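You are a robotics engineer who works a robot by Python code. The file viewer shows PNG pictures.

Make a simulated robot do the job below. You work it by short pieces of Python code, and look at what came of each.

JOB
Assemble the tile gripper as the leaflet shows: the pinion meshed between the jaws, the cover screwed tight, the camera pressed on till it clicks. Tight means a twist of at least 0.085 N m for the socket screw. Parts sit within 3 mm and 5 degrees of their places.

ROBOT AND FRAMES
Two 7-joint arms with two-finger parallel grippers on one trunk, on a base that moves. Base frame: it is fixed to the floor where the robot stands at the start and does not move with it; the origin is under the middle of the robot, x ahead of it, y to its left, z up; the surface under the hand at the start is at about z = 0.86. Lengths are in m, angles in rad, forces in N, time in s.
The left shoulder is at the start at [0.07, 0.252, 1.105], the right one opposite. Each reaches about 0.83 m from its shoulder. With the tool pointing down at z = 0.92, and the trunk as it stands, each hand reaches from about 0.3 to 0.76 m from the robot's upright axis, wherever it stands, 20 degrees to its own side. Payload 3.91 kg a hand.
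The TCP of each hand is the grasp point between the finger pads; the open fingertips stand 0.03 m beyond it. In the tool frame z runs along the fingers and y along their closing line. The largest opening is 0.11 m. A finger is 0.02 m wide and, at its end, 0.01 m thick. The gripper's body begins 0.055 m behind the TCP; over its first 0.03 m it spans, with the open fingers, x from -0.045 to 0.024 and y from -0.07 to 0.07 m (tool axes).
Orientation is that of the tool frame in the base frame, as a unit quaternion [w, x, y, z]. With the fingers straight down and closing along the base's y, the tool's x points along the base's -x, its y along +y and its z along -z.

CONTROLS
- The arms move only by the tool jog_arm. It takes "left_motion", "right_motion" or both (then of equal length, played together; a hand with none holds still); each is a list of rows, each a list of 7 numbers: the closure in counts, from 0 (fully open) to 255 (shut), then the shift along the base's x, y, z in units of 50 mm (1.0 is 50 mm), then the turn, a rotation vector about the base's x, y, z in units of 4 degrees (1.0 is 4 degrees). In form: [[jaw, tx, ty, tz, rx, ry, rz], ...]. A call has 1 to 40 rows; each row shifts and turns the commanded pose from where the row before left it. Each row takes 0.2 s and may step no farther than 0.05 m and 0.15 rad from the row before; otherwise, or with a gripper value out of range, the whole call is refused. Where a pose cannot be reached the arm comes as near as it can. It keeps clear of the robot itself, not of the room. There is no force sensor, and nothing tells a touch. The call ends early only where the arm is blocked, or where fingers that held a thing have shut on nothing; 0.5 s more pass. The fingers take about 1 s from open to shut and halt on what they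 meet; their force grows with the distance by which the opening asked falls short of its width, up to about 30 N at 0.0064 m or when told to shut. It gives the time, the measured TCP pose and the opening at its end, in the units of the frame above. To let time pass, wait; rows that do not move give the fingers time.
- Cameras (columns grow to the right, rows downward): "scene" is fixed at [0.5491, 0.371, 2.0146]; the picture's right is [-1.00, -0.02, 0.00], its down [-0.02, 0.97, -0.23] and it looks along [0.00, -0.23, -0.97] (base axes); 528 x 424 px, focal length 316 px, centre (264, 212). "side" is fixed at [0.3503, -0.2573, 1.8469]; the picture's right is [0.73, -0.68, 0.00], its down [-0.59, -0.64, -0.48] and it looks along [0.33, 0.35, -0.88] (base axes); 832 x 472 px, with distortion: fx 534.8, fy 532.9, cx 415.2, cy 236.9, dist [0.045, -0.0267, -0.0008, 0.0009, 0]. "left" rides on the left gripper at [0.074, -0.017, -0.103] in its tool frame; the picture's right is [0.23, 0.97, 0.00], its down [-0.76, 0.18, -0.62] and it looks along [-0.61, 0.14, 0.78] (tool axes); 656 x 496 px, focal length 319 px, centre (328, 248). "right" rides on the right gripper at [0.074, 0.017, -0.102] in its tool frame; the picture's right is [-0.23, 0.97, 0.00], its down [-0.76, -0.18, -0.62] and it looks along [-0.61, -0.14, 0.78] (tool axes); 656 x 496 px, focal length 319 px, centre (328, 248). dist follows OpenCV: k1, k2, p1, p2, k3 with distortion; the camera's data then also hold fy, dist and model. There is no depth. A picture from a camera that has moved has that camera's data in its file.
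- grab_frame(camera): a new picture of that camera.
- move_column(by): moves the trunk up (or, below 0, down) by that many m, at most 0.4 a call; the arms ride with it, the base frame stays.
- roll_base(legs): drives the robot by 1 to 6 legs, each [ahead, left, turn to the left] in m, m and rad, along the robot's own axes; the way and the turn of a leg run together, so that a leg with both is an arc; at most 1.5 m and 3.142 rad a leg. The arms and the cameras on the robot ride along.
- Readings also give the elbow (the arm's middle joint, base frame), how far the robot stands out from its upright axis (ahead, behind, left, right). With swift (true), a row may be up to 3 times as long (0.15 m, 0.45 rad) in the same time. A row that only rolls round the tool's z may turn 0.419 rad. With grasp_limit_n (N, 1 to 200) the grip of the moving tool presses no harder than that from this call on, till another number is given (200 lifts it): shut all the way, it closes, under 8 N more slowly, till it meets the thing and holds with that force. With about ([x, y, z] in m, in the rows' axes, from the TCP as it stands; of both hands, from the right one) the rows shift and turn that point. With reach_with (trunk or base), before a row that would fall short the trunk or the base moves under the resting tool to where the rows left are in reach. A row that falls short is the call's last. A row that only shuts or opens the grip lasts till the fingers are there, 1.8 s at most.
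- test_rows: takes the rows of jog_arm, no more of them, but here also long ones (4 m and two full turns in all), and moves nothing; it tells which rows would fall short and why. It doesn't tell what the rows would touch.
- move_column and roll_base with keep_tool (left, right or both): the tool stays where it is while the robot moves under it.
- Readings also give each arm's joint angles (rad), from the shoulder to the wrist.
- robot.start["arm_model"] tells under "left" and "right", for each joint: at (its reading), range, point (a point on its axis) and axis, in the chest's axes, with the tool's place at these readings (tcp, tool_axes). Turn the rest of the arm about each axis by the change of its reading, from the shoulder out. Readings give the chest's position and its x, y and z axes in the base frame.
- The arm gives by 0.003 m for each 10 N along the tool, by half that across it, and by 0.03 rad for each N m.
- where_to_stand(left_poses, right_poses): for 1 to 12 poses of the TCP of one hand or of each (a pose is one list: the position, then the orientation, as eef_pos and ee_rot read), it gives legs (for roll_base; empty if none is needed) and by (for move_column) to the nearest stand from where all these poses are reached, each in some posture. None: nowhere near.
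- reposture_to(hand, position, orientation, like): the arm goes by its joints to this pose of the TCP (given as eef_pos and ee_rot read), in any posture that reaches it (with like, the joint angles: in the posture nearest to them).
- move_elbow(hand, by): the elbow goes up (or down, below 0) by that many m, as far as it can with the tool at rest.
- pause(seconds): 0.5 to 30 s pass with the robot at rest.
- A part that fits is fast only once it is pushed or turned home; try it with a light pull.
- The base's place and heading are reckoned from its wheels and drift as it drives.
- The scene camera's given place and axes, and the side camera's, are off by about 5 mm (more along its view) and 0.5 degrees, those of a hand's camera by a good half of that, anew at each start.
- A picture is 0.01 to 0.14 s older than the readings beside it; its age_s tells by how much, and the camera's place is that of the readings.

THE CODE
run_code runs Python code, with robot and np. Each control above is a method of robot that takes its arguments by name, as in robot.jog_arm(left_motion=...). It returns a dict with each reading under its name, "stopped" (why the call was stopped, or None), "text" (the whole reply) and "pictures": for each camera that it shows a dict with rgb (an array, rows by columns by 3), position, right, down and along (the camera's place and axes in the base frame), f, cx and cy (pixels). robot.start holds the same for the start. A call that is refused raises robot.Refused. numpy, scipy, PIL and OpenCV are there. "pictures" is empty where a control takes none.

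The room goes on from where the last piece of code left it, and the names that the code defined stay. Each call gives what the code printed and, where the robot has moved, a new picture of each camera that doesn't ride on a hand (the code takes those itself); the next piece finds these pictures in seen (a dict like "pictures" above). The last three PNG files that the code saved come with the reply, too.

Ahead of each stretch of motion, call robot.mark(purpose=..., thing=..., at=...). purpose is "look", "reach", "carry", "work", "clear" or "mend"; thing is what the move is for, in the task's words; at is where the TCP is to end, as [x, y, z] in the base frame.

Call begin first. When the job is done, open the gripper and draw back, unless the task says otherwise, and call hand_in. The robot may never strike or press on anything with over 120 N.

Request:
begin()

```text
The code runs in /workdir/runs/start0.
t: 0.0
left_eef_pos: [0.3117, 0.1923, 1.1902]
left_ee_rot: [0.0, 0.0, 1.0, 0.0]
left_gripper_width: 0.1099
left_joint angles: [2.606, 0.782, -1.18, 2.101, 2.334, -1.969, 1.559]
left_elbow: [0.2843, 0.4679, 1.2425]
right_eef_pos: [0.4153, -0.1215, 1.2235]
right_ee_rot: [0.0, 0.0, 1.0, -0.001]
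right_gripper_width: 0.1099
right_joint angles: [2.615, 0.482, -1.297, 1.642, -1.012, 2.011, -1.785]
right_elbow: [0.3342, -0.3809, 1.2676]
trunk travel left (down, up): [-0.369, 0.145]
robot x, y, heading: [0.0017, 0.0006, 0.001]
stands out: [0.46, 0.301, 0.54, 0.453]
chest position: [0.0528, -0.0, 1.115]
chest axes: [[0.8712, 0.0, -0.4909], [0.0, 1.0, 0.0], [0.4909, 0.0, 0.8712]]
at 0 s; pictures: scene, side
```

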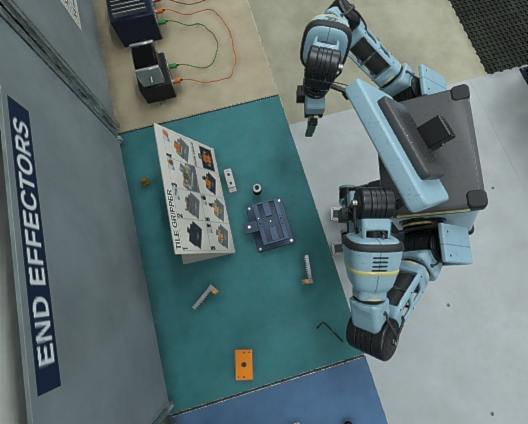

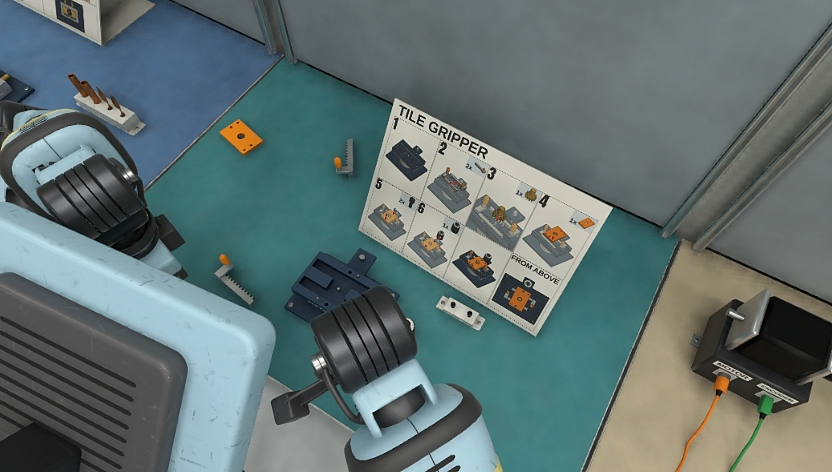

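```python
import numpy as np, cv2
from PIL import Image
print(robot.start.keys())
print(robot.start['text'] if 'text' in robot.start else '')
P=robot.start['pictures']
for k,v in P.items():
    print(k,{a:(b if a!='rgb' else b.shape) for a,b in v.items()})
print(robot.start['arm_model'])
def crop(pic,box,s,name):
    im=pic['rgb'] if isinstance(pic,dict) else pic
    x0,y0,x1,y1=box
    c=cv2.resize(np.ascontiguousarray(im[y0:y1,x0:x1]),None,fx=s,fy=s,interpolation=cv2.INTER_CUBIC)
    Image.fromarray(c.clip(0,255).astype(np.uint8)).save(name)
crop(P['side'],(350,90,620,345),5,'a.png')
l=robot.grab_frame(camera='left');r=robot.grab_frame(camera='right')
print(l.keys())
Image.fromarray(l['pictures']['left']['rgb']).save('l.png')
Image.fromarray(r['pictures']['right']['rgb']).save('r.png')
```

```text
dict_keys(['stopped', 'text', 't', 'left_eef_pos', 'left_ee_rot', 'left_gripper_width', 'left_joint angles', 'left_elbow', 'right_eef_pos', 'right_ee_rot', 'right_gripper_width', 'right_joint angles', 'right_elbow', 'trunk travel left (down, up)', 'robot x, y, heading', 'stands out', 'chest position', 'chest axes', 'pictures', 'arm_model'])
t: 0.0
left_eef_pos: [0.3117, 0.1923, 1.1902]
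left_ee_rot: [0.0, 0.0, 1.0, 0.0]
left_gripper_width: 0.1099
left_joint angles: [2.606, 0.782, -1.18, 2.101, 2.334, -1.969, 1.559]
left_elbow: [0.2843, 0.4679, 1.2425]
right_eef_pos: [0.4153, -0.1215, 1.2235]
right_ee_rot: [0.0, 0.0, 1.0, -0.001]
right_gripper_width: 0.1099
right_joint angles: [2.615, 0.482, -1.297, 1.642, -1.012, 2.011, -1.785]
right_elbow: [0.3342, -0.3809, 1.2676]
trunk travel left (down, up): [-0.369, 0.145]
robot x, y, heading: [0.0017, 0.0006, 0.001]
stands out: [0.46, 0.301, 0.54, 0.453]
chest position: [0.0528, -0.0, 1.115]
chest axes: [[0.8712, 0.0, -0.4909], [0.0, 1.0, 0.0], [0.4909, 0.0, 0.8712]]
scene {'position': array([0.5491, 0.371 , 2.0146]), 'right': array([-0.9998, -0.0188,  0.    ]), 'down': array([-0.0183,  0.9721, -0.2339]), 'along': array([ 0.0044, -0.2339, -0.9723]), 'f': 315.5, 'cx': 264.0, 'cy': 212.0, 'age_s': 0.041, 'rgb': (424, 528, 3)}
right {'position': array([ 0.3407, -0.1035,  1.3247]), 'right': array([ 0.2272,  0.9738, -0.0017]), 'down': array([ 0.7623, -0.1768,  0.6225]), 'along': array([ 0.606 , -0.1427, -0.7825]), 'f': 319.2, 'cx': 328.0, 'cy': 248.0, 'age_s': 0.03, 'rgb': (496, 656, 3)}
left {'position': array([0.2367, 0.1752, 1.2915]), 'right': array([-2.257e-01,  9.742e-01,  7.000e-04]), 'down': array([0.763 , 0.1762, 0.6218]), 'along': array([ 0.6057,  0.1409, -0.7831]), 'f': 319.2, 'cx': 328.0, 'cy': 248.0, 'age_s': 0.025, 'rgb': (496, 656, 3)}
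side {'position': array([ 0.3503, -0.2573,  1.8469]), 'right': array([ 0.7338, -0.6794,  0.    ]), 'down': array([-0.5946, -0.6422, -0.4838]), 'along': array([ 0.3287,  0.355 , -0.8752]), 'f': 534.8, 'cx': 415.2, 'cy': 236.9, 'fy': 532.9, 'dist': array([ 0.045 , -0.0267, -0.0008,  0.0009,  0.    ]), 'model': 'radial', 'age_s': 0.021, 'rgb': (472, 832, 3)}
{'left': {'at': [2.60508, 0.78261, -1.17897, 2.10173, 2.33316, -1.96821, 1.5584], 'range': [[-1.15192, 2.96706], [-0.40143, 2.56563], [-2.56563, 2.56563], [0.03491, 2.51327], [-2.86234, 2.86234], [-2.00713, 2.00713], [-3.00197, 3.00197]], 'point': [[0.02, 0.182, 0.0], [0.02, 0.252, 0.0], [0.0562, 0.3224, 0.0608], [0.1408, 0.467, 0.2255], [0.1326, 0.3847, 0.2864], [0.0951, 0.192, 0.358], [0.1221, 0.192, 0.3101]], 'axis': [[0.0, -1.0, 0.0], [-0.8595, 0.0, 0.5111], [-0.3624, -0.7052, -0.6094], [0.932, -0.2707, -0.241], [0.1793, 0.9222, -0.3428], [-0.8715, -0.0128, -0.4903], [-0.4903, -0.0004, 0.8716]], 'slides': [False, False, False, False, False, False, False], 'tcp': [0.1883, 0.1921, 0.1924], 'tool_axes': [[-0.8716, -0.0004, -0.4903], [-0.0005, 1.0, 0.0001], [0.4903, 0.0004, -0.8716]]}, 'right': {'at': [2.61363, 0.48206, -1.29748, 1.64235, -1.01264, 2.00992, -1.78617], 'range': [[-1.15192, 2.96706], [-0.40143, 2.56563], [-2.56563, 2.56563], [0.03491, 2.51327], [-2.86234, 2.86234], [-2.00713, 2.00713], [-3.00197, 3.00197]], 'point': [[0.02, -0.182, 0.0], [0.02, -0.252, 0.0], [0.0646, -0.2983, 0.0764], [0.1683, -0.3807, 0.2704], [0.1777, -0.3058, 0.3402], [0.1693, -0.1211, 0.4374], [0.1963, -0.1211, 0.3895]], 'axis': [[0.0, -1.0, 0.0], [0.8639, 0.0, -0.5037], [0.4463, -0.4636, 0.7654], [-0.8948, -0.2391, 0.377], [-0.0402, 0.8842, 0.4654], [-0.851, 0.2138, -0.4796], [0.491, 0.0, -0.8712]], 'slides': [False, False, False, False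, False, False, False], 'tcp': [0.2626, -0.1211, 0.2719], 'tool_axes': [[-0.8712, 0.0, -0.491], [0.0, 1.0, 0.0], [0.491, 0.0, -0.8712]]}}
dict_keys(['stopped', 'text', 'taken', 'pictures'])
at 0 s; pictures: a.png, l.png, r.png
```

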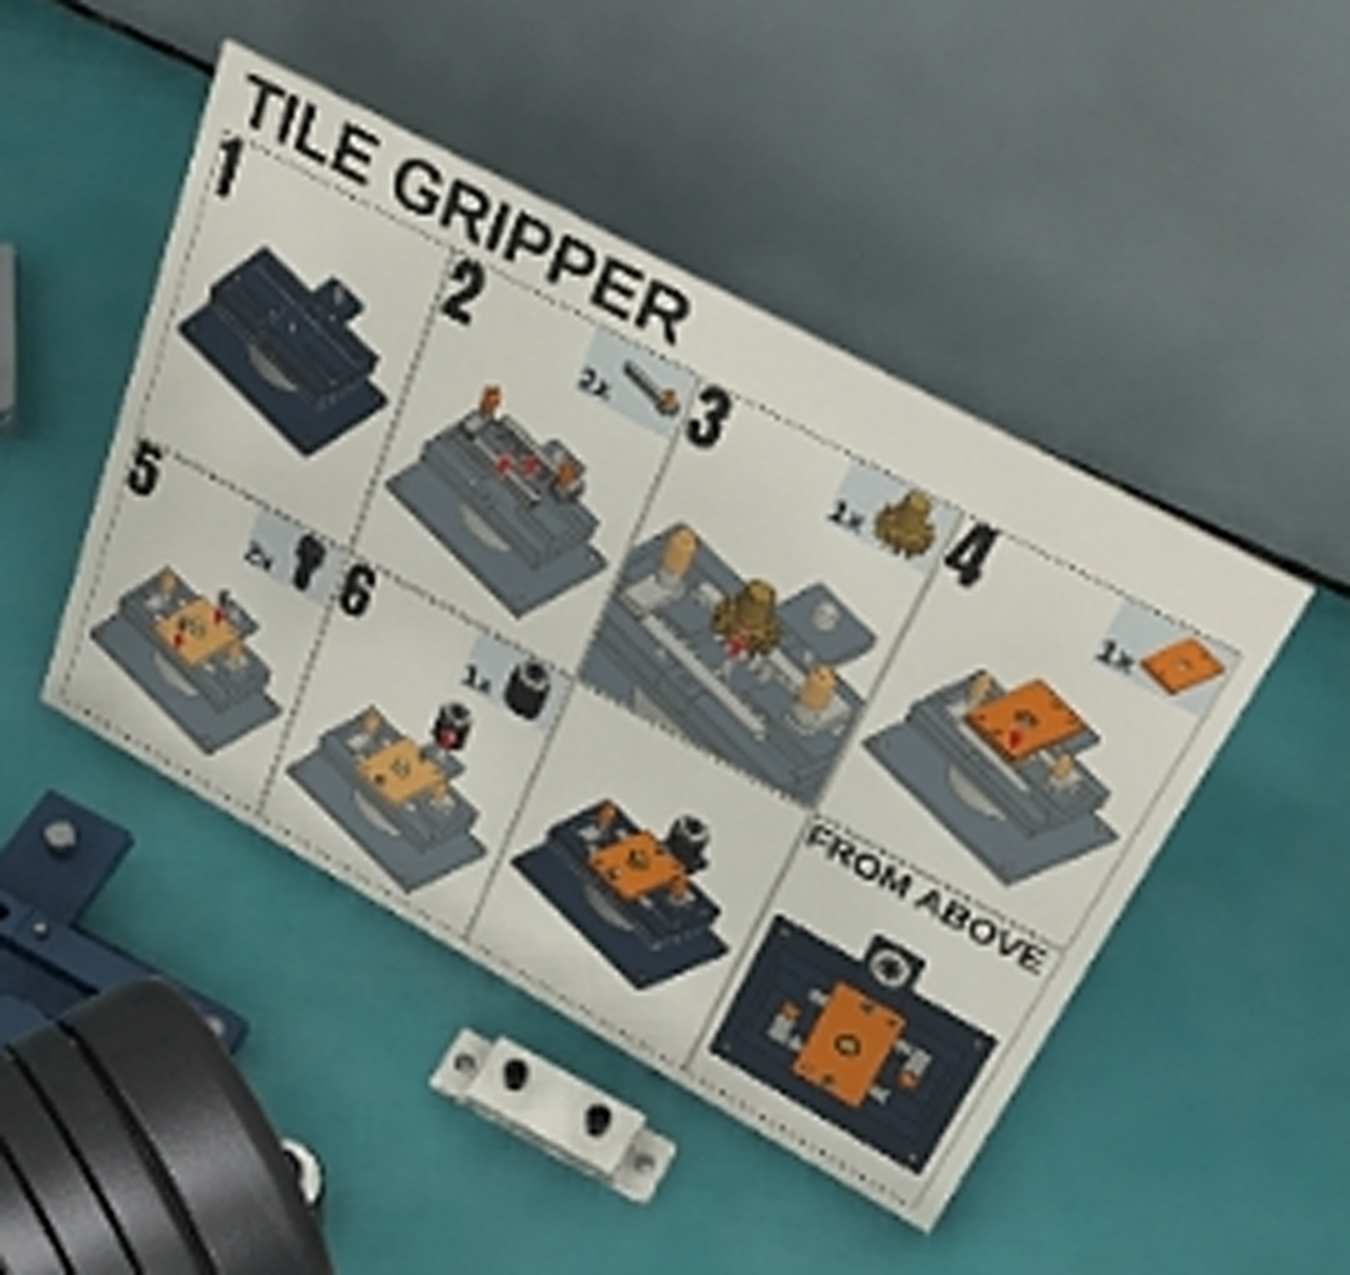

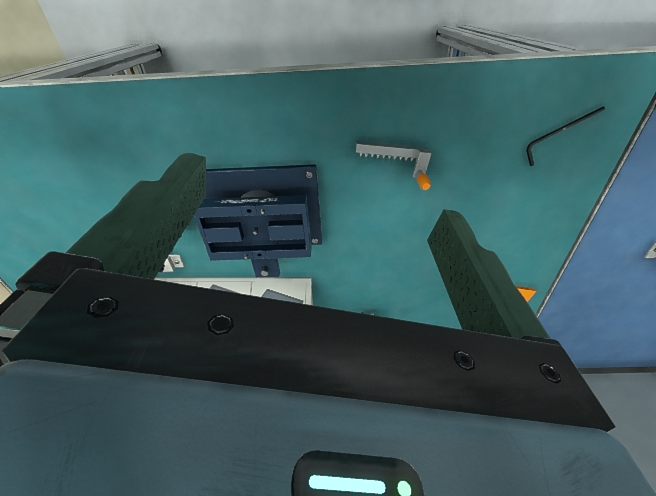

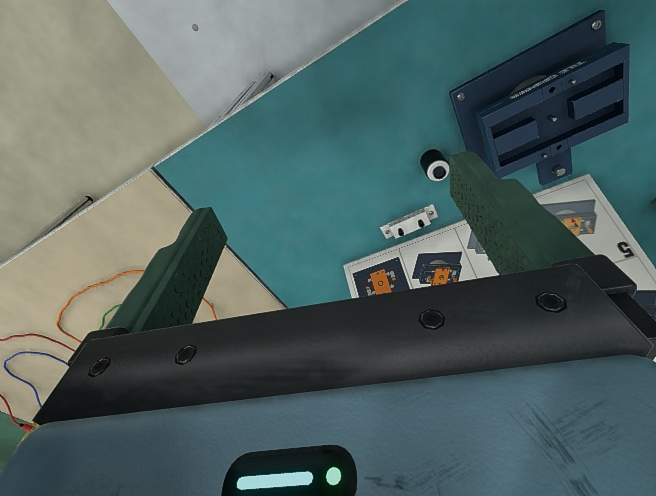

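```python
def grab(cam,n=6):
    ims=[];p=None
    for i in range(n):
        p=robot.grab_frame(camera=cam)['pictures'][cam]
        ims.append(p['rgb'].astype(np.float32))
    p=dict(p);p['rgb']=np.mean(ims,0).clip(0,255).astype(np.uint8);p['diff']=np.abs(ims[0]-ims[-1]).mean()
    return p
S0={c:grab(c) for c in ['scene','side','left','right']}
print([S0[c]['diff'] for c in S0])
crop(S0['scene'],(120,100,380,400),5,'a.png')
crop(S0['left'],(150,120,450,320),5,'b.png')
crop(S0['right'],(330,0,656,310),4,'c.png')
```

```text
[np.float32(0.7989417), np.float32(0.79991883), np.float32(7.8672233), np.float32(1.197725)]
at 0 s; pictures: a.png, b.png, c.png
```

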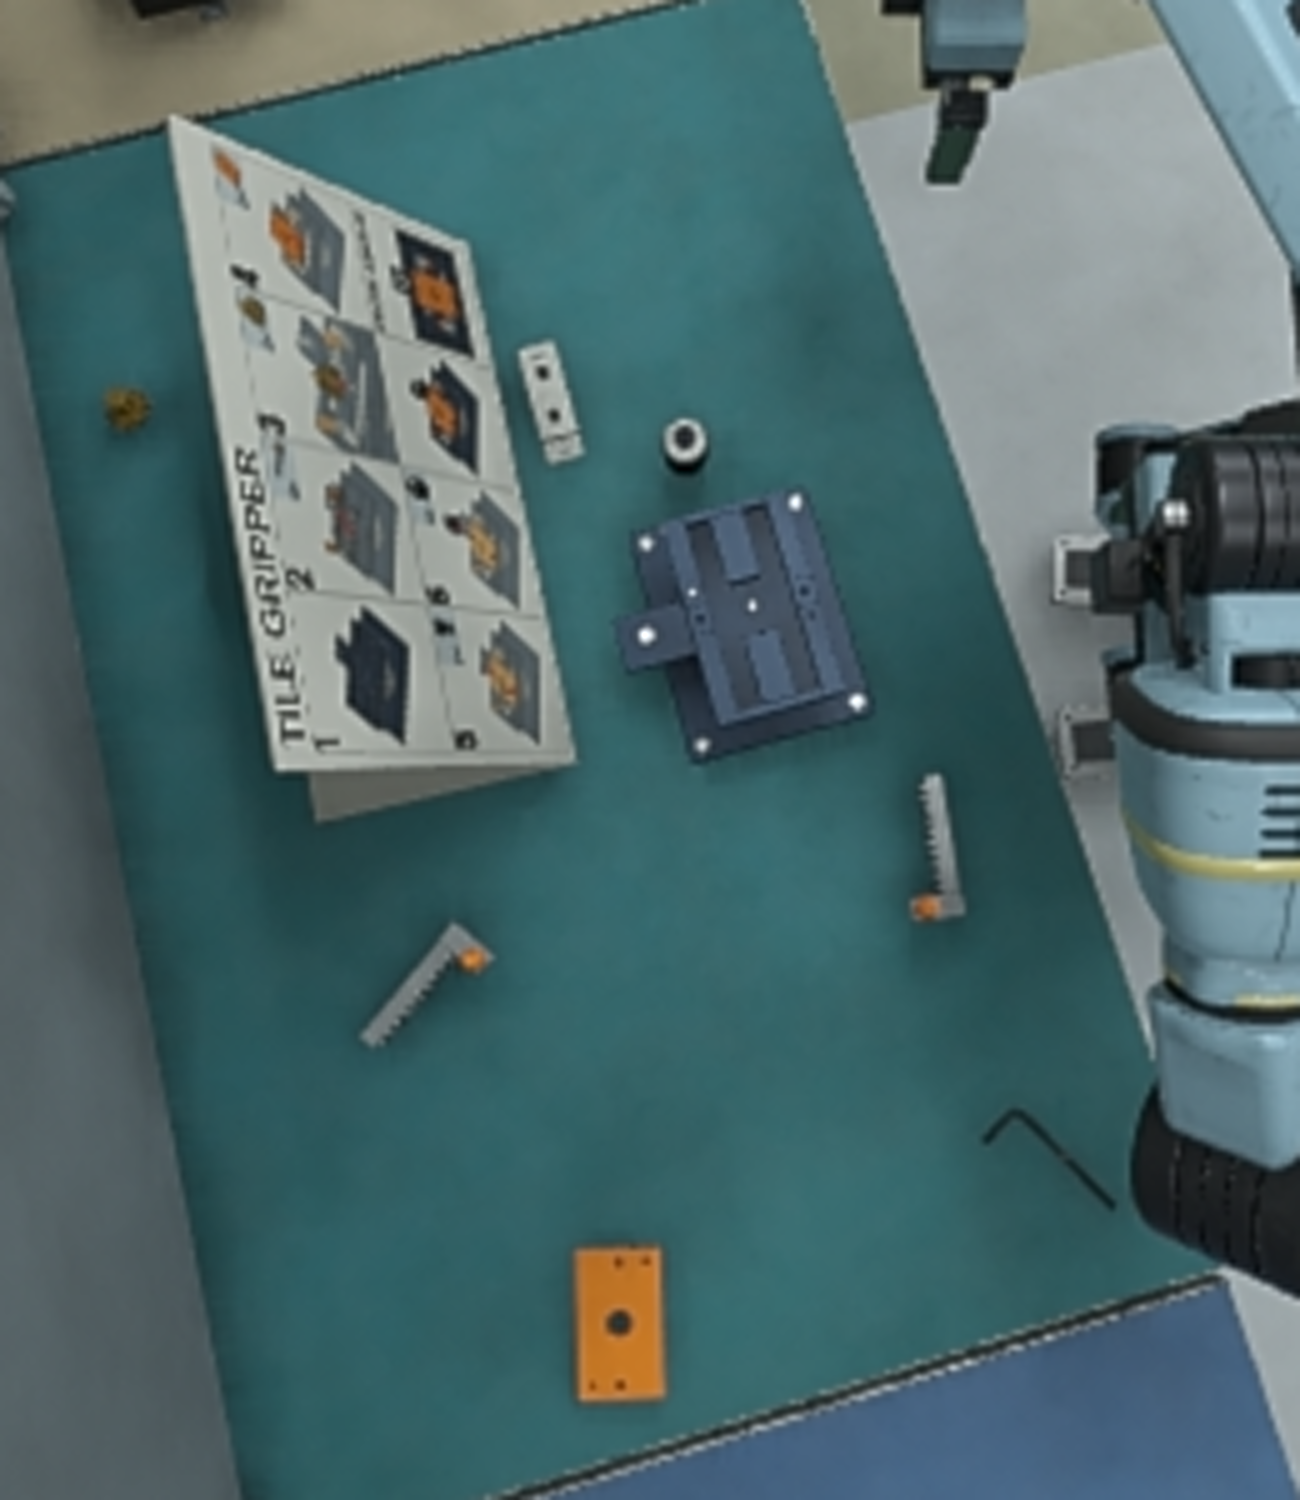

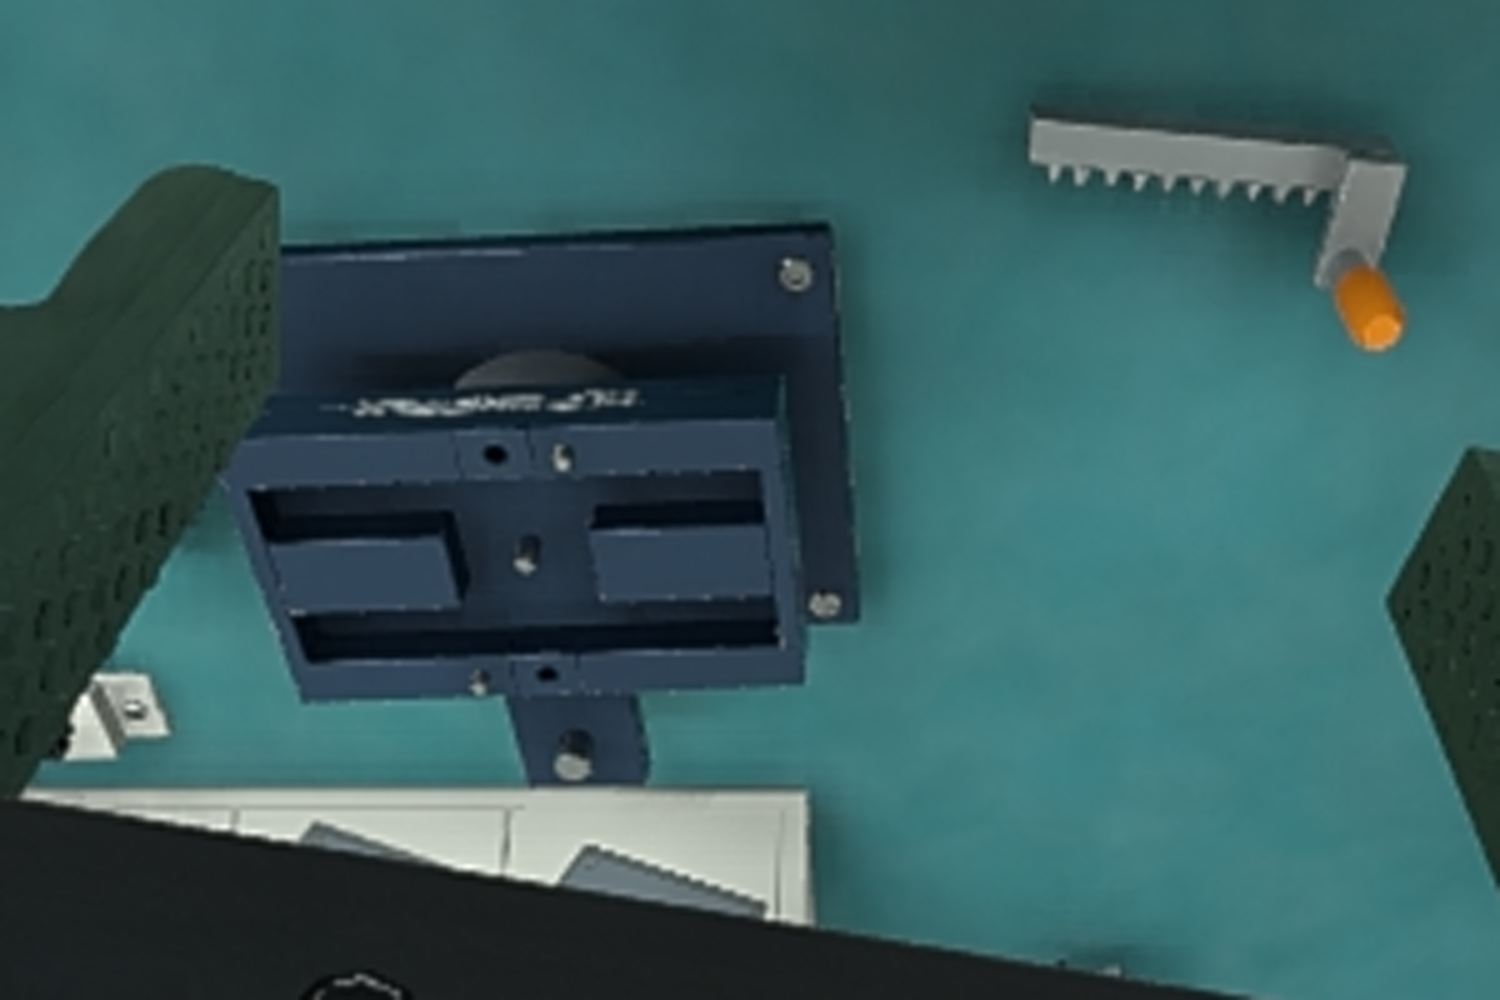

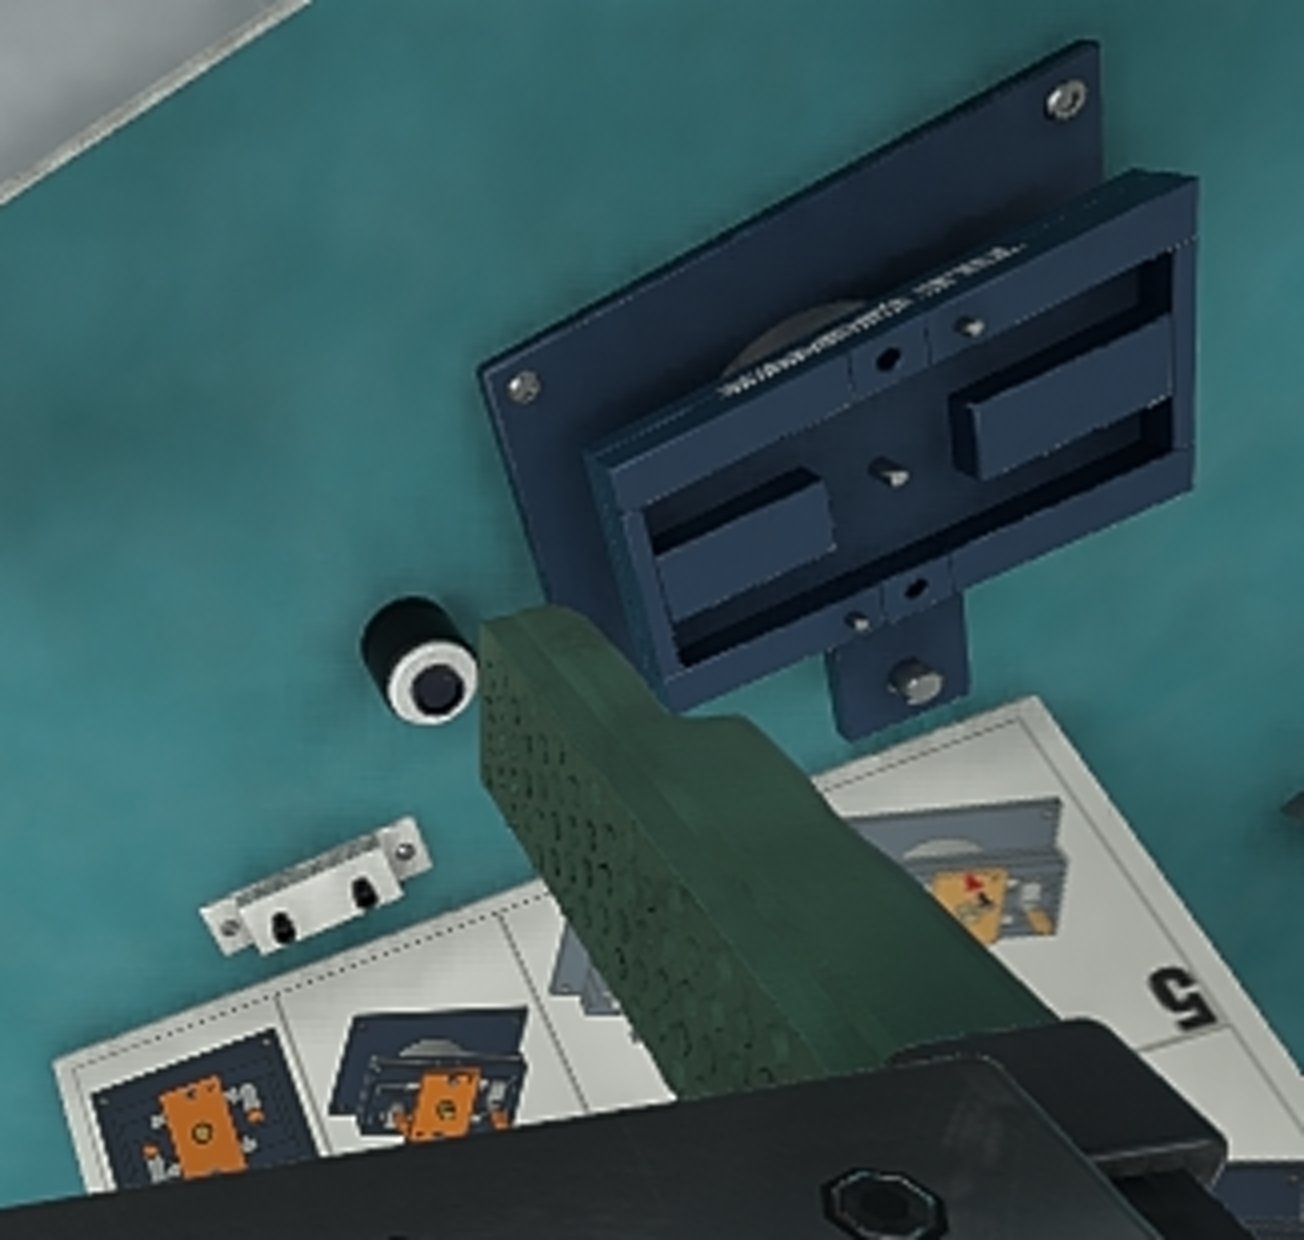

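```python
from scipy.spatial.transform import Rotation as Rot
from scipy.optimize import least_squares
np.set_printoptions(precision=4,suppress=True,linewidth=160)
def camR(p):
    R=np.array([p['right'],p['down'],p['along']],float).T
    u,s,vt=np.linalg.svd(R);return u@vt
def proj(p,X):
    X=np.atleast_2d(np.array(X,float));q=(X-p['position'])@camR(p)
    x=q[:,0]/q[:,2];y=q[:,1]/q[:,2]
    if 'dist' in p:
        k1,k2,p1,p2,k3=p['dist'];r2=x*x+y*y;g=1+k1*r2+k2*r2*r2+k3*r2**3
        x,y=x*g+2*p1*x*y+p2*(r2+2*x*x),y*g+p1*(r2+2*y*y)+2*p2*x*y
    return np.c_[p['f']*x+p['cx'],p.get('fy',p['f'])*y+p['cy']]
def ray(p,uv):
    x=(uv[0]-p['cx'])/p['f'];y=(uv[1]-p['cy'])/p.get('fy',p['f'])
    if 'dist' in p:
        x,y=cv2.undistortPoints(np.array([[[x,y]]]),np.eye(3),np.array(p['dist']))[0,0]
    d=camR(p)@np.array([x,y,1.]);return d/np.linalg.norm(d)
def onz(p,uv,z):
    d=ray(p,uv);return p['position']+d*(z-p['position'][2])/d[2]
def tri(obs):
    A=np.zeros((3,3));b=np.zeros(3)
    for p,uv in obs:
        d=ray(p,uv);M=np.eye(3)-np.outer(d,d);A+=M;b+=M@p['position']
    X=np.linalg.solve(A,b)
    return X,[np.round(proj(p,X)[0]-uv,1) for p,uv in obs]
# continuous coords (pixel centre at +0.5)
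sc=lambda x,y:(S0['scene'],np.array([120+x/5,100+y/5]))
le=lambda x,y:(S0['left'],np.array([150+x/5,120+y/5]))
ri=lambda x,y:(S0['right'],np.array([330+x/4,y/4]))
si=lambda x,y:(S0['side'],np.array([350+x/5,90+y/5]))
F={'stud':[sc(646,635),le(573,765),ri(921,686),si(58,833)],
'axle':[sc(752,604),le(524,562),ri(897,477)],
'boltNL':[sc(857,701),le(795,274),ri(1066,100)],
'boltNR':[sc(796,501),ri(523,386)],
'boltFL':[sc(702,745),le(824,604)],
'holeN':[sc(805,591),le(495,454),ri(888,358)],
'holeF':[sc(700,619),le(547,674),ri(916,588),si(2,912)],
'pinN':[le(562,460),ri(973,327)],
'pinF':[sc(692,593),le(479,685),ri(861,623),si(41,929)],
'leafBL':[sc(576,762),le(808,790),ri(1036,696),si(42,697)],
'leafBR':[sc(467,243),ri(54,1060),si(930,1233)],
'leafTL':[sc(276,770),si(225,39)],
'leafTR':[sc(169,115),si(1315,590)],
'camtop':[sc(685,438),ri(436,688)],
'screw1':[sc(554,414),ri(366,897),si(515,1073)],
'screw2':[sc(543,372),ri(285,932),si(598,1118)],
'jawAtop':[sc(924,907),le(1382,331),(S0['side'],np.array([222.5,257]))],
}
for k,o in F.items(): print(k,*tri(o))
crop(S0['side'],(200,100,420,330),6,'a.png')
crop(S0['side'],(420,140,540,260),11,'b.png')
crop(S0['side'],(445,235,565,335),11,'c.png')
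```

```text
stud [0.5993 0.16   0.9155] [array([ 1.8, -0.6]), array([3. , 0.1]), array([-2.6,  0.8]), array([ 2. , -2.1])]
axle [0.5259 0.1375 0.9145] [array([ 1.4, -0.2]), array([3. , 1.6]), array([-4.2,  3.2])]
boltNL [0.4458 0.1981 0.859 ] [array([1.5, 0. ]), array([1.9, 1.4]), array([-4.5,  4.8])]
boltNR [0.4932 0.0462 0.8516] [array([1. , 0.6]), array([-1.7,  3.4])]
boltFL [0.5655 0.2301 0.852 ] [array([-0.1, -0.5]), array([ 1. , -0.1])]
holeN [0.4883 0.1271 0.9172] [array([ 1.3, -0.4]), array([3.4, 1.4]), array([-4. ,  3.8])]
holeF [0.5609 0.1483 0.9182] [array([ 1.9, -0.6]), array([3. , 0.1]), array([-3.7,  1.3]), array([ 1.7, -2.5])]
pinN [0.4752 0.1422 0.9334] [array([0.1, 0.7]), array([-0.4, -0.7])]
pinF [0.5664 0.1302 0.9229] [array([ 2. , -0.7]), array([3.7, 0.6]), array([-3.7,  1. ]), array([ 1.9, -2.4])]
leafBL [0.6522 0.2441 0.8538] [array([ 1.4, -0.6]), array([2.2, 0.1]), array([-3.2,  0.3]), array([ 1.2, -2.3])]
leafBR [ 0.7579 -0.1702  0.8423] [array([ 1.2, -0.3]), array([-0.2, -2.3]), array([ 2.6, -3.6])]
leafTL [0.8025 0.2824 1.1079] [array([0.9, 0.4]), array([ 1.3, -0.7])]
leafTR [ 0.9094 -0.1346  1.0977] [array([0.8, 0.5]), array([ 1.6, -0.8])]
camtop [0.5804 0.0074 0.8851] [array([0.5, 0.5]), array([-1. ,  1.5])]
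screw1 [ 0.6789 -0.0186  0.8635] [array([1.3, 0.1]), array([-1.1, -1.8]), array([ 2.3, -3.4])]
screw2 [ 0.6897 -0.0537  0.8626] [array([ 1.1, -0.1]), array([-0.7, -2.2]), array([ 2.3, -3.4])]
jawAtop [0.4026 0.3484 0.904 ] [array([1.9, 0.6]), array([-0.8, -0.7]), array([ 3.2, -1.9])]
at 0 s; pictures: a.png, b.png, c.png
```

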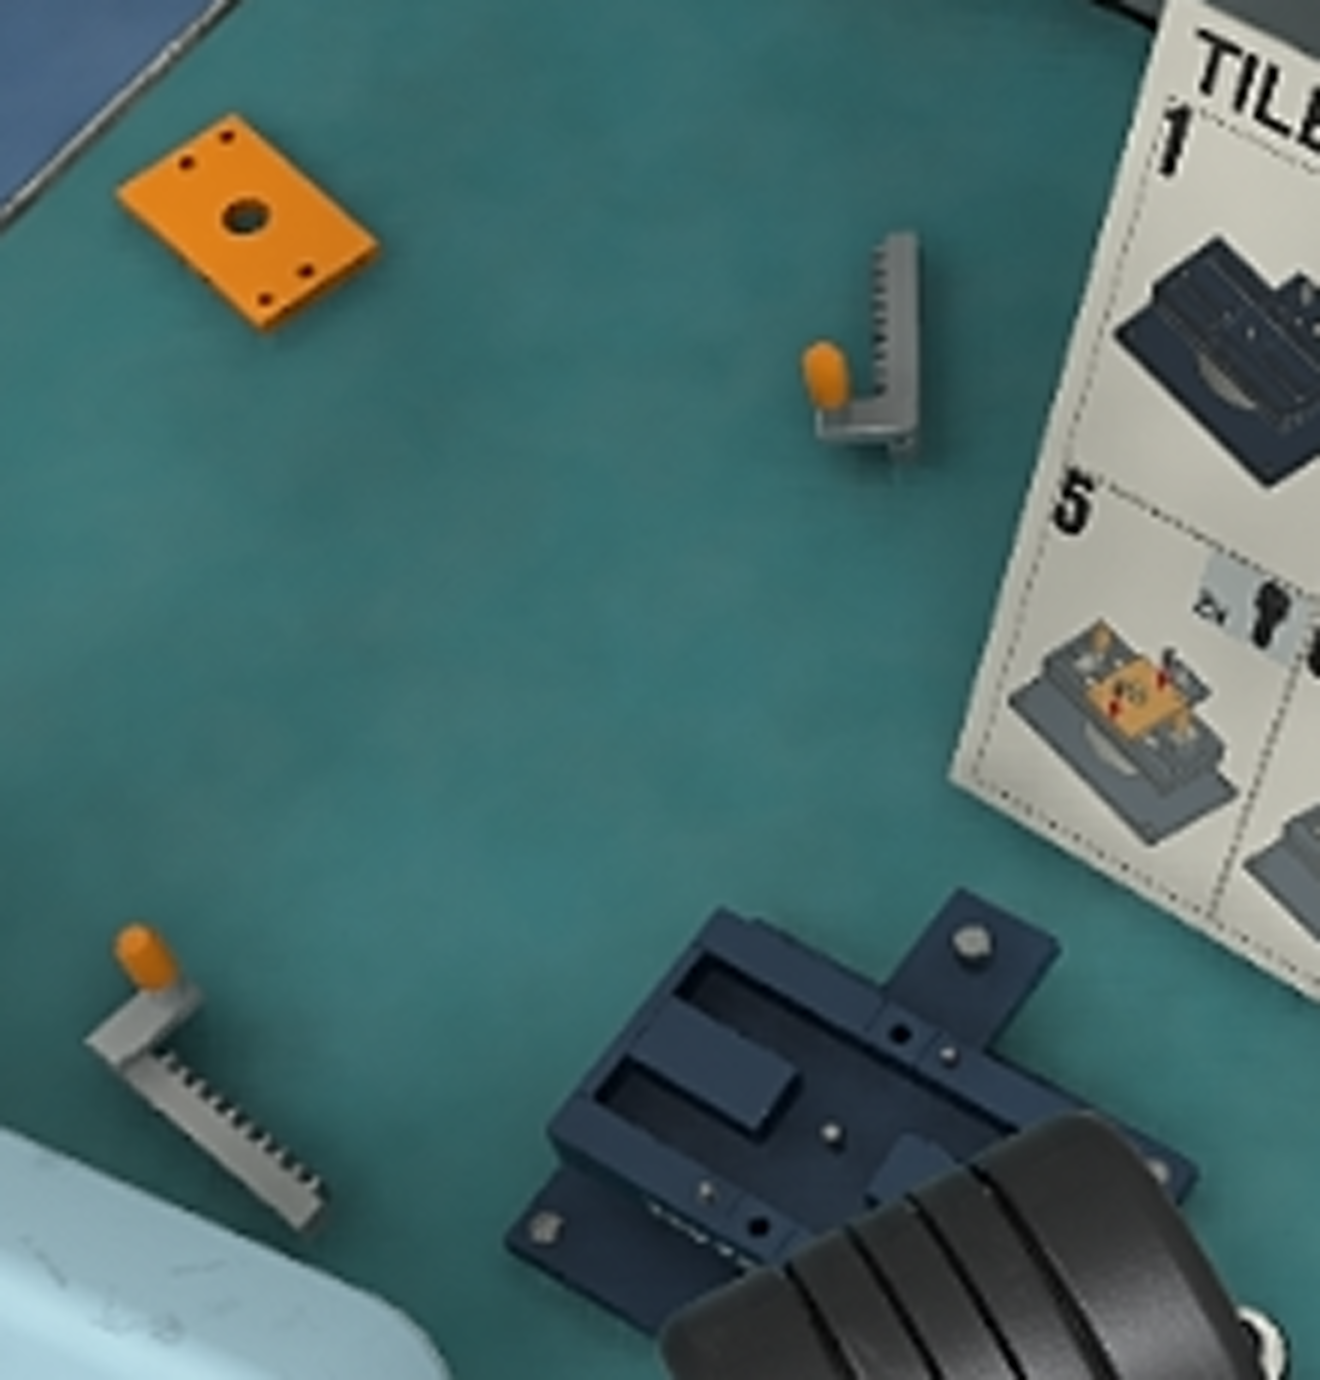

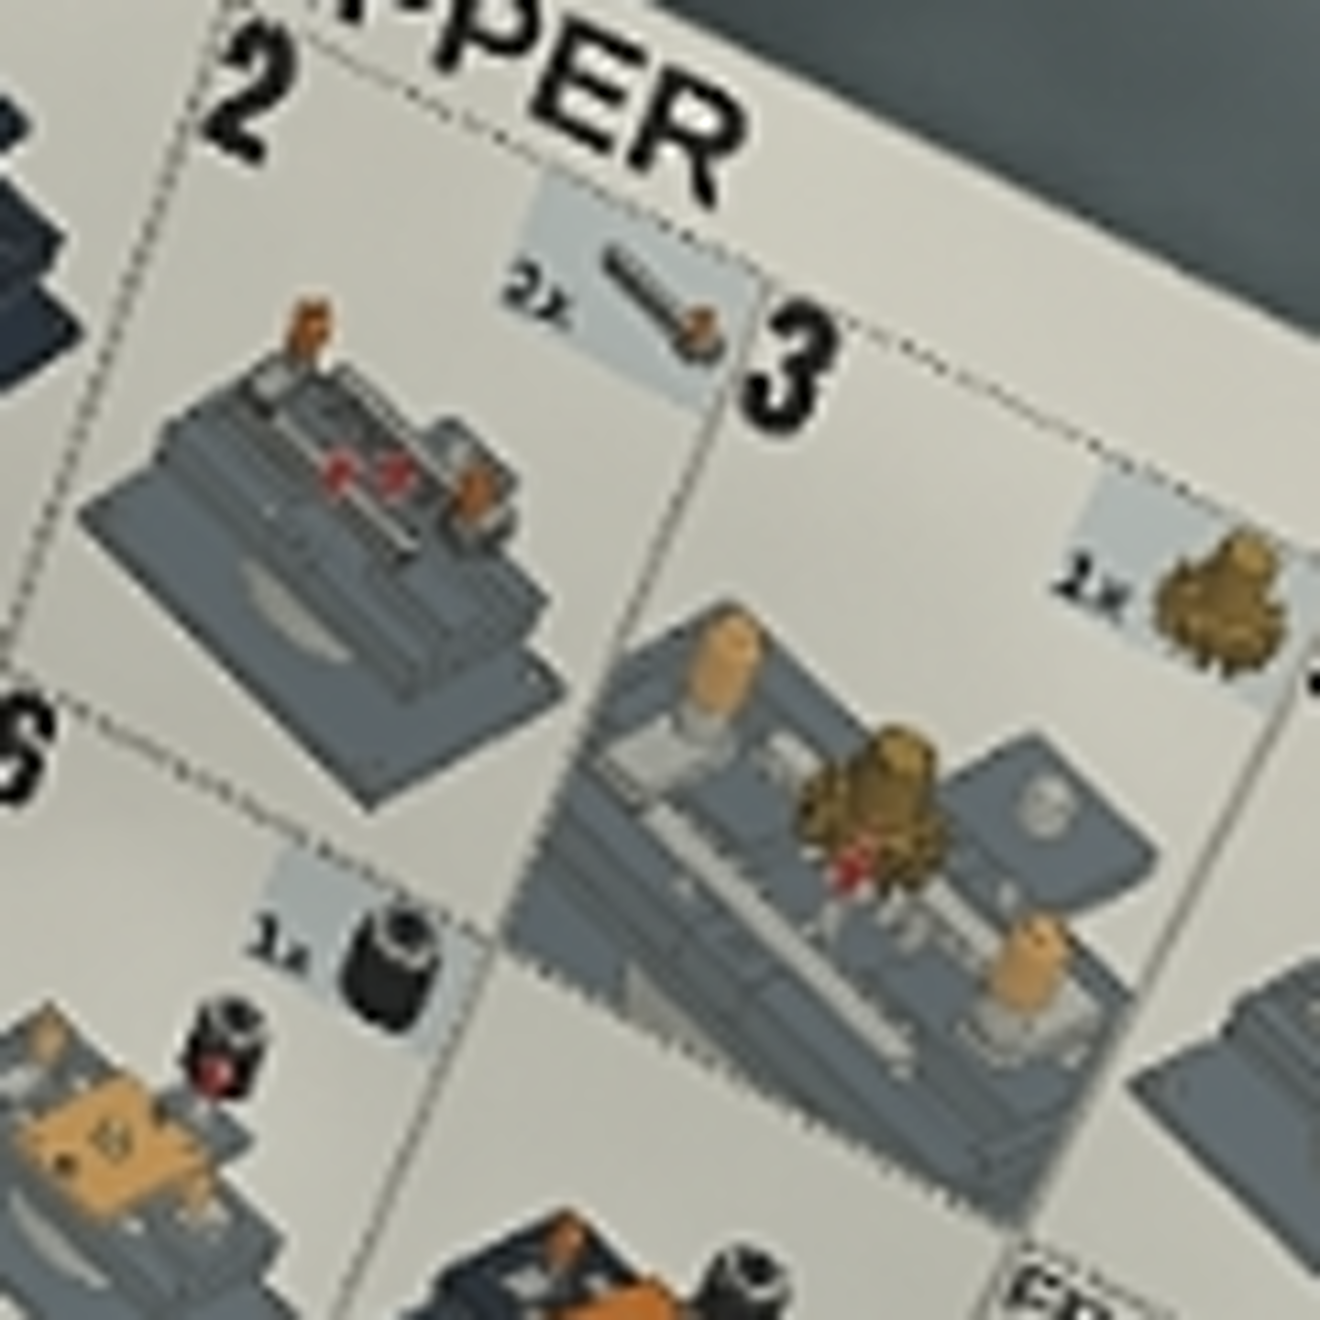

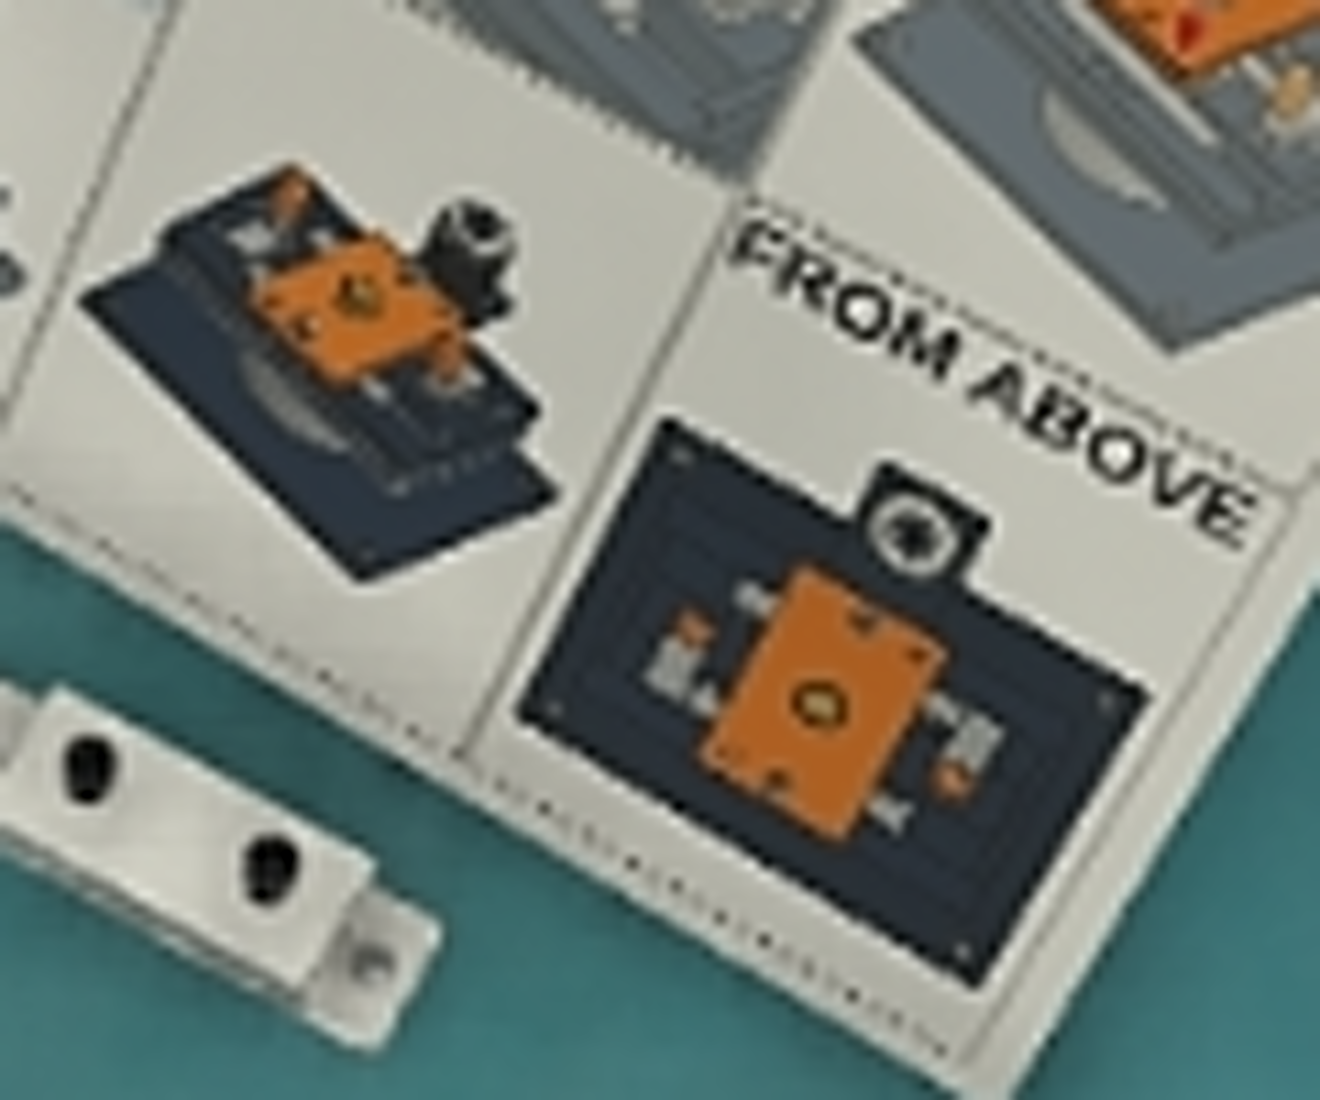

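```python
s2=lambda x,y:(S0['side'],np.array([200+x/6,100+y/6]))
F['stud'][3]=s2(971,941)
F['axle'].append(s2(832,1131));F['boltNL'].append(s2(545,1227));F['holeN'].append(s2(759,1226));F['holeF'][3]=s2(901,1034)
F['pinN'].append(s2(706,1189));F['pinF'][3]=s2(948,1053)
F['jawAtop'][2]=s2(134,940)
F['jawBtop']=[sc(471,960),s2(822,357)]
F['covc']=[sc(619,1323),s2(246,216)]
F['cov1']=[sc(619,1262),s2(306,271)]
F['cov2']=[sc(620,1385),s2(186,162)]
F['boltFR']=[sc(645,542),s2(1156,1172)]
F['hNL']=[le(778,418),ri(1198,178),s2(549,1130)]
F['hFL']=[le(806,682),ri(1193,488),s2(722,907),sc(722,724)]
F['key1']=[sc(984,1142),(S0['left'],np.array([532,166.]))]
F['key2']=[sc(1114,1207),(S0['left'],np.array([605,108.5]))]
names=['scene','side','left','right']
def adj(p,d):
    q=dict(p);R=camR(p);q['position']=p['position']+R@d[:3]
    R=R@Rot.from_rotvec(d[3:6]).as_matrix();q['right'],q['down'],q['along']=R.T;return q
keys=list(F)
def cname(p): return [n for n in names if S0[n] is p][0]
def res(x):
    cams={n:adj(S0[n],x[6*i:6*i+6]) for i,n in enumerate(names)}
    r=[]
    for j,k in enumerate(keys):
        for p,uv in F[k]: r+=list((proj(cams[cname(p)],x[24+3*j:27+3*j])[0]-uv)/0.4)
    for i,n in enumerate(names):
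        s=1 if i<2 else 0.6
        r+=list(x[6*i:6*i+6]/(s*np.array([.004,.004,.007,.007,.007,.007])))
    return np.array(r)
x0=np.r_[np.zeros(24),np.concatenate([tri(F[k])[0] for k in keys])]
sol=least_squares(res,x0,loss='soft_l1',x_scale=0.01)
print(sol.x[:24].reshape(4,6),np.sqrt(np.mean(sol.fun**2)))
C0={n:adj(S0[n],sol.x[6*i:6*i+6]) for i,n in enumerate(names)}
X0={k:sol.x[24+3*j:27+3*j] for j,k in enumerate(keys)}
for k in keys: print(k,X0[k])
for nm,uv,z in [('pinion',sc(127,410)[1],0.865),('wall1',sc(20,300)[1],0.855),('wall2',sc(243,1490)[1],0.855),('edge1',sc(850,125)[1],0.855),('edge2',sc(1150,1050)[1],0.855),('foot',sc(316,821)[1],0.857)]:
    print(nm,onz(C0['scene'],uv,z))
crop(S0['scene'],(0,0,528,424),3,'a.png')
crop(S0['scene'],(130,167,160,197),30,'b.png')
```

```text
[[ 0.002  -0.001  -0.0047  0.0047  0.0094  0.0088]
 [ 0.0001  0.0002  0.0022  0.0035 -0.0007 -0.0032]
 [ 0.0001  0.0001  0.0006 -0.0012  0.0013 -0.0062]
 [ 0.0002  0.0002  0.0012  0.0033 -0.0021  0.0024]] 0.4517692106643872
stud [0.5936 0.157  0.9235]
axle [0.5184 0.1349 0.9242]
boltNL [0.4397 0.1946 0.8697]
boltNR [0.4834 0.0422 0.8689]
boltFL [0.5534 0.2273 0.8703]
holeN [0.4817 0.1244 0.9271]
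holeF [0.555  0.1457 0.9273]
pinN [0.4766 0.1426 0.9323]
pinF [0.5602 0.1276 0.9326]
leafBL [0.646  0.2402 0.8626]
leafBR [ 0.744  -0.1694  0.8621]
leafTL [0.7924 0.2757 1.1224]
leafTR [ 0.8911 -0.1341  1.1213]
camtop [0.5681 0.0036 0.9023]
screw1 [ 0.6676 -0.0216  0.882 ]
screw2 [ 0.6778 -0.056   0.8819]
jawAtop [0.3973 0.3435 0.9175]
jawBtop [0.7084 0.3806 0.9139]
covc [0.6049 0.6169 0.866 ]
cov1 [0.6063 0.5786 0.8663]
cov2 [0.603  0.6549 0.8663]
boltFR [0.5976 0.0754 0.8698]
hNL [0.4539 0.1957 0.9263]
hFL [0.5411 0.2207 0.9267]
key1 [0.356  0.4999 0.8643]
key2 [0.2667 0.542  0.8641]
pinion [ 0.9984 -0.0269  0.865 ]
wall1 [ 1.0954 -0.1209  0.855 ]
wall2 [0.8521 0.7227 0.855 ]
edge1 [ 0.438  -0.2814  0.855 ]
edge2 [0.2341 0.4391 0.855 ]
foot [0.8336 0.284  0.857 ]
at 0 s; pictures: a.png, b.png
```

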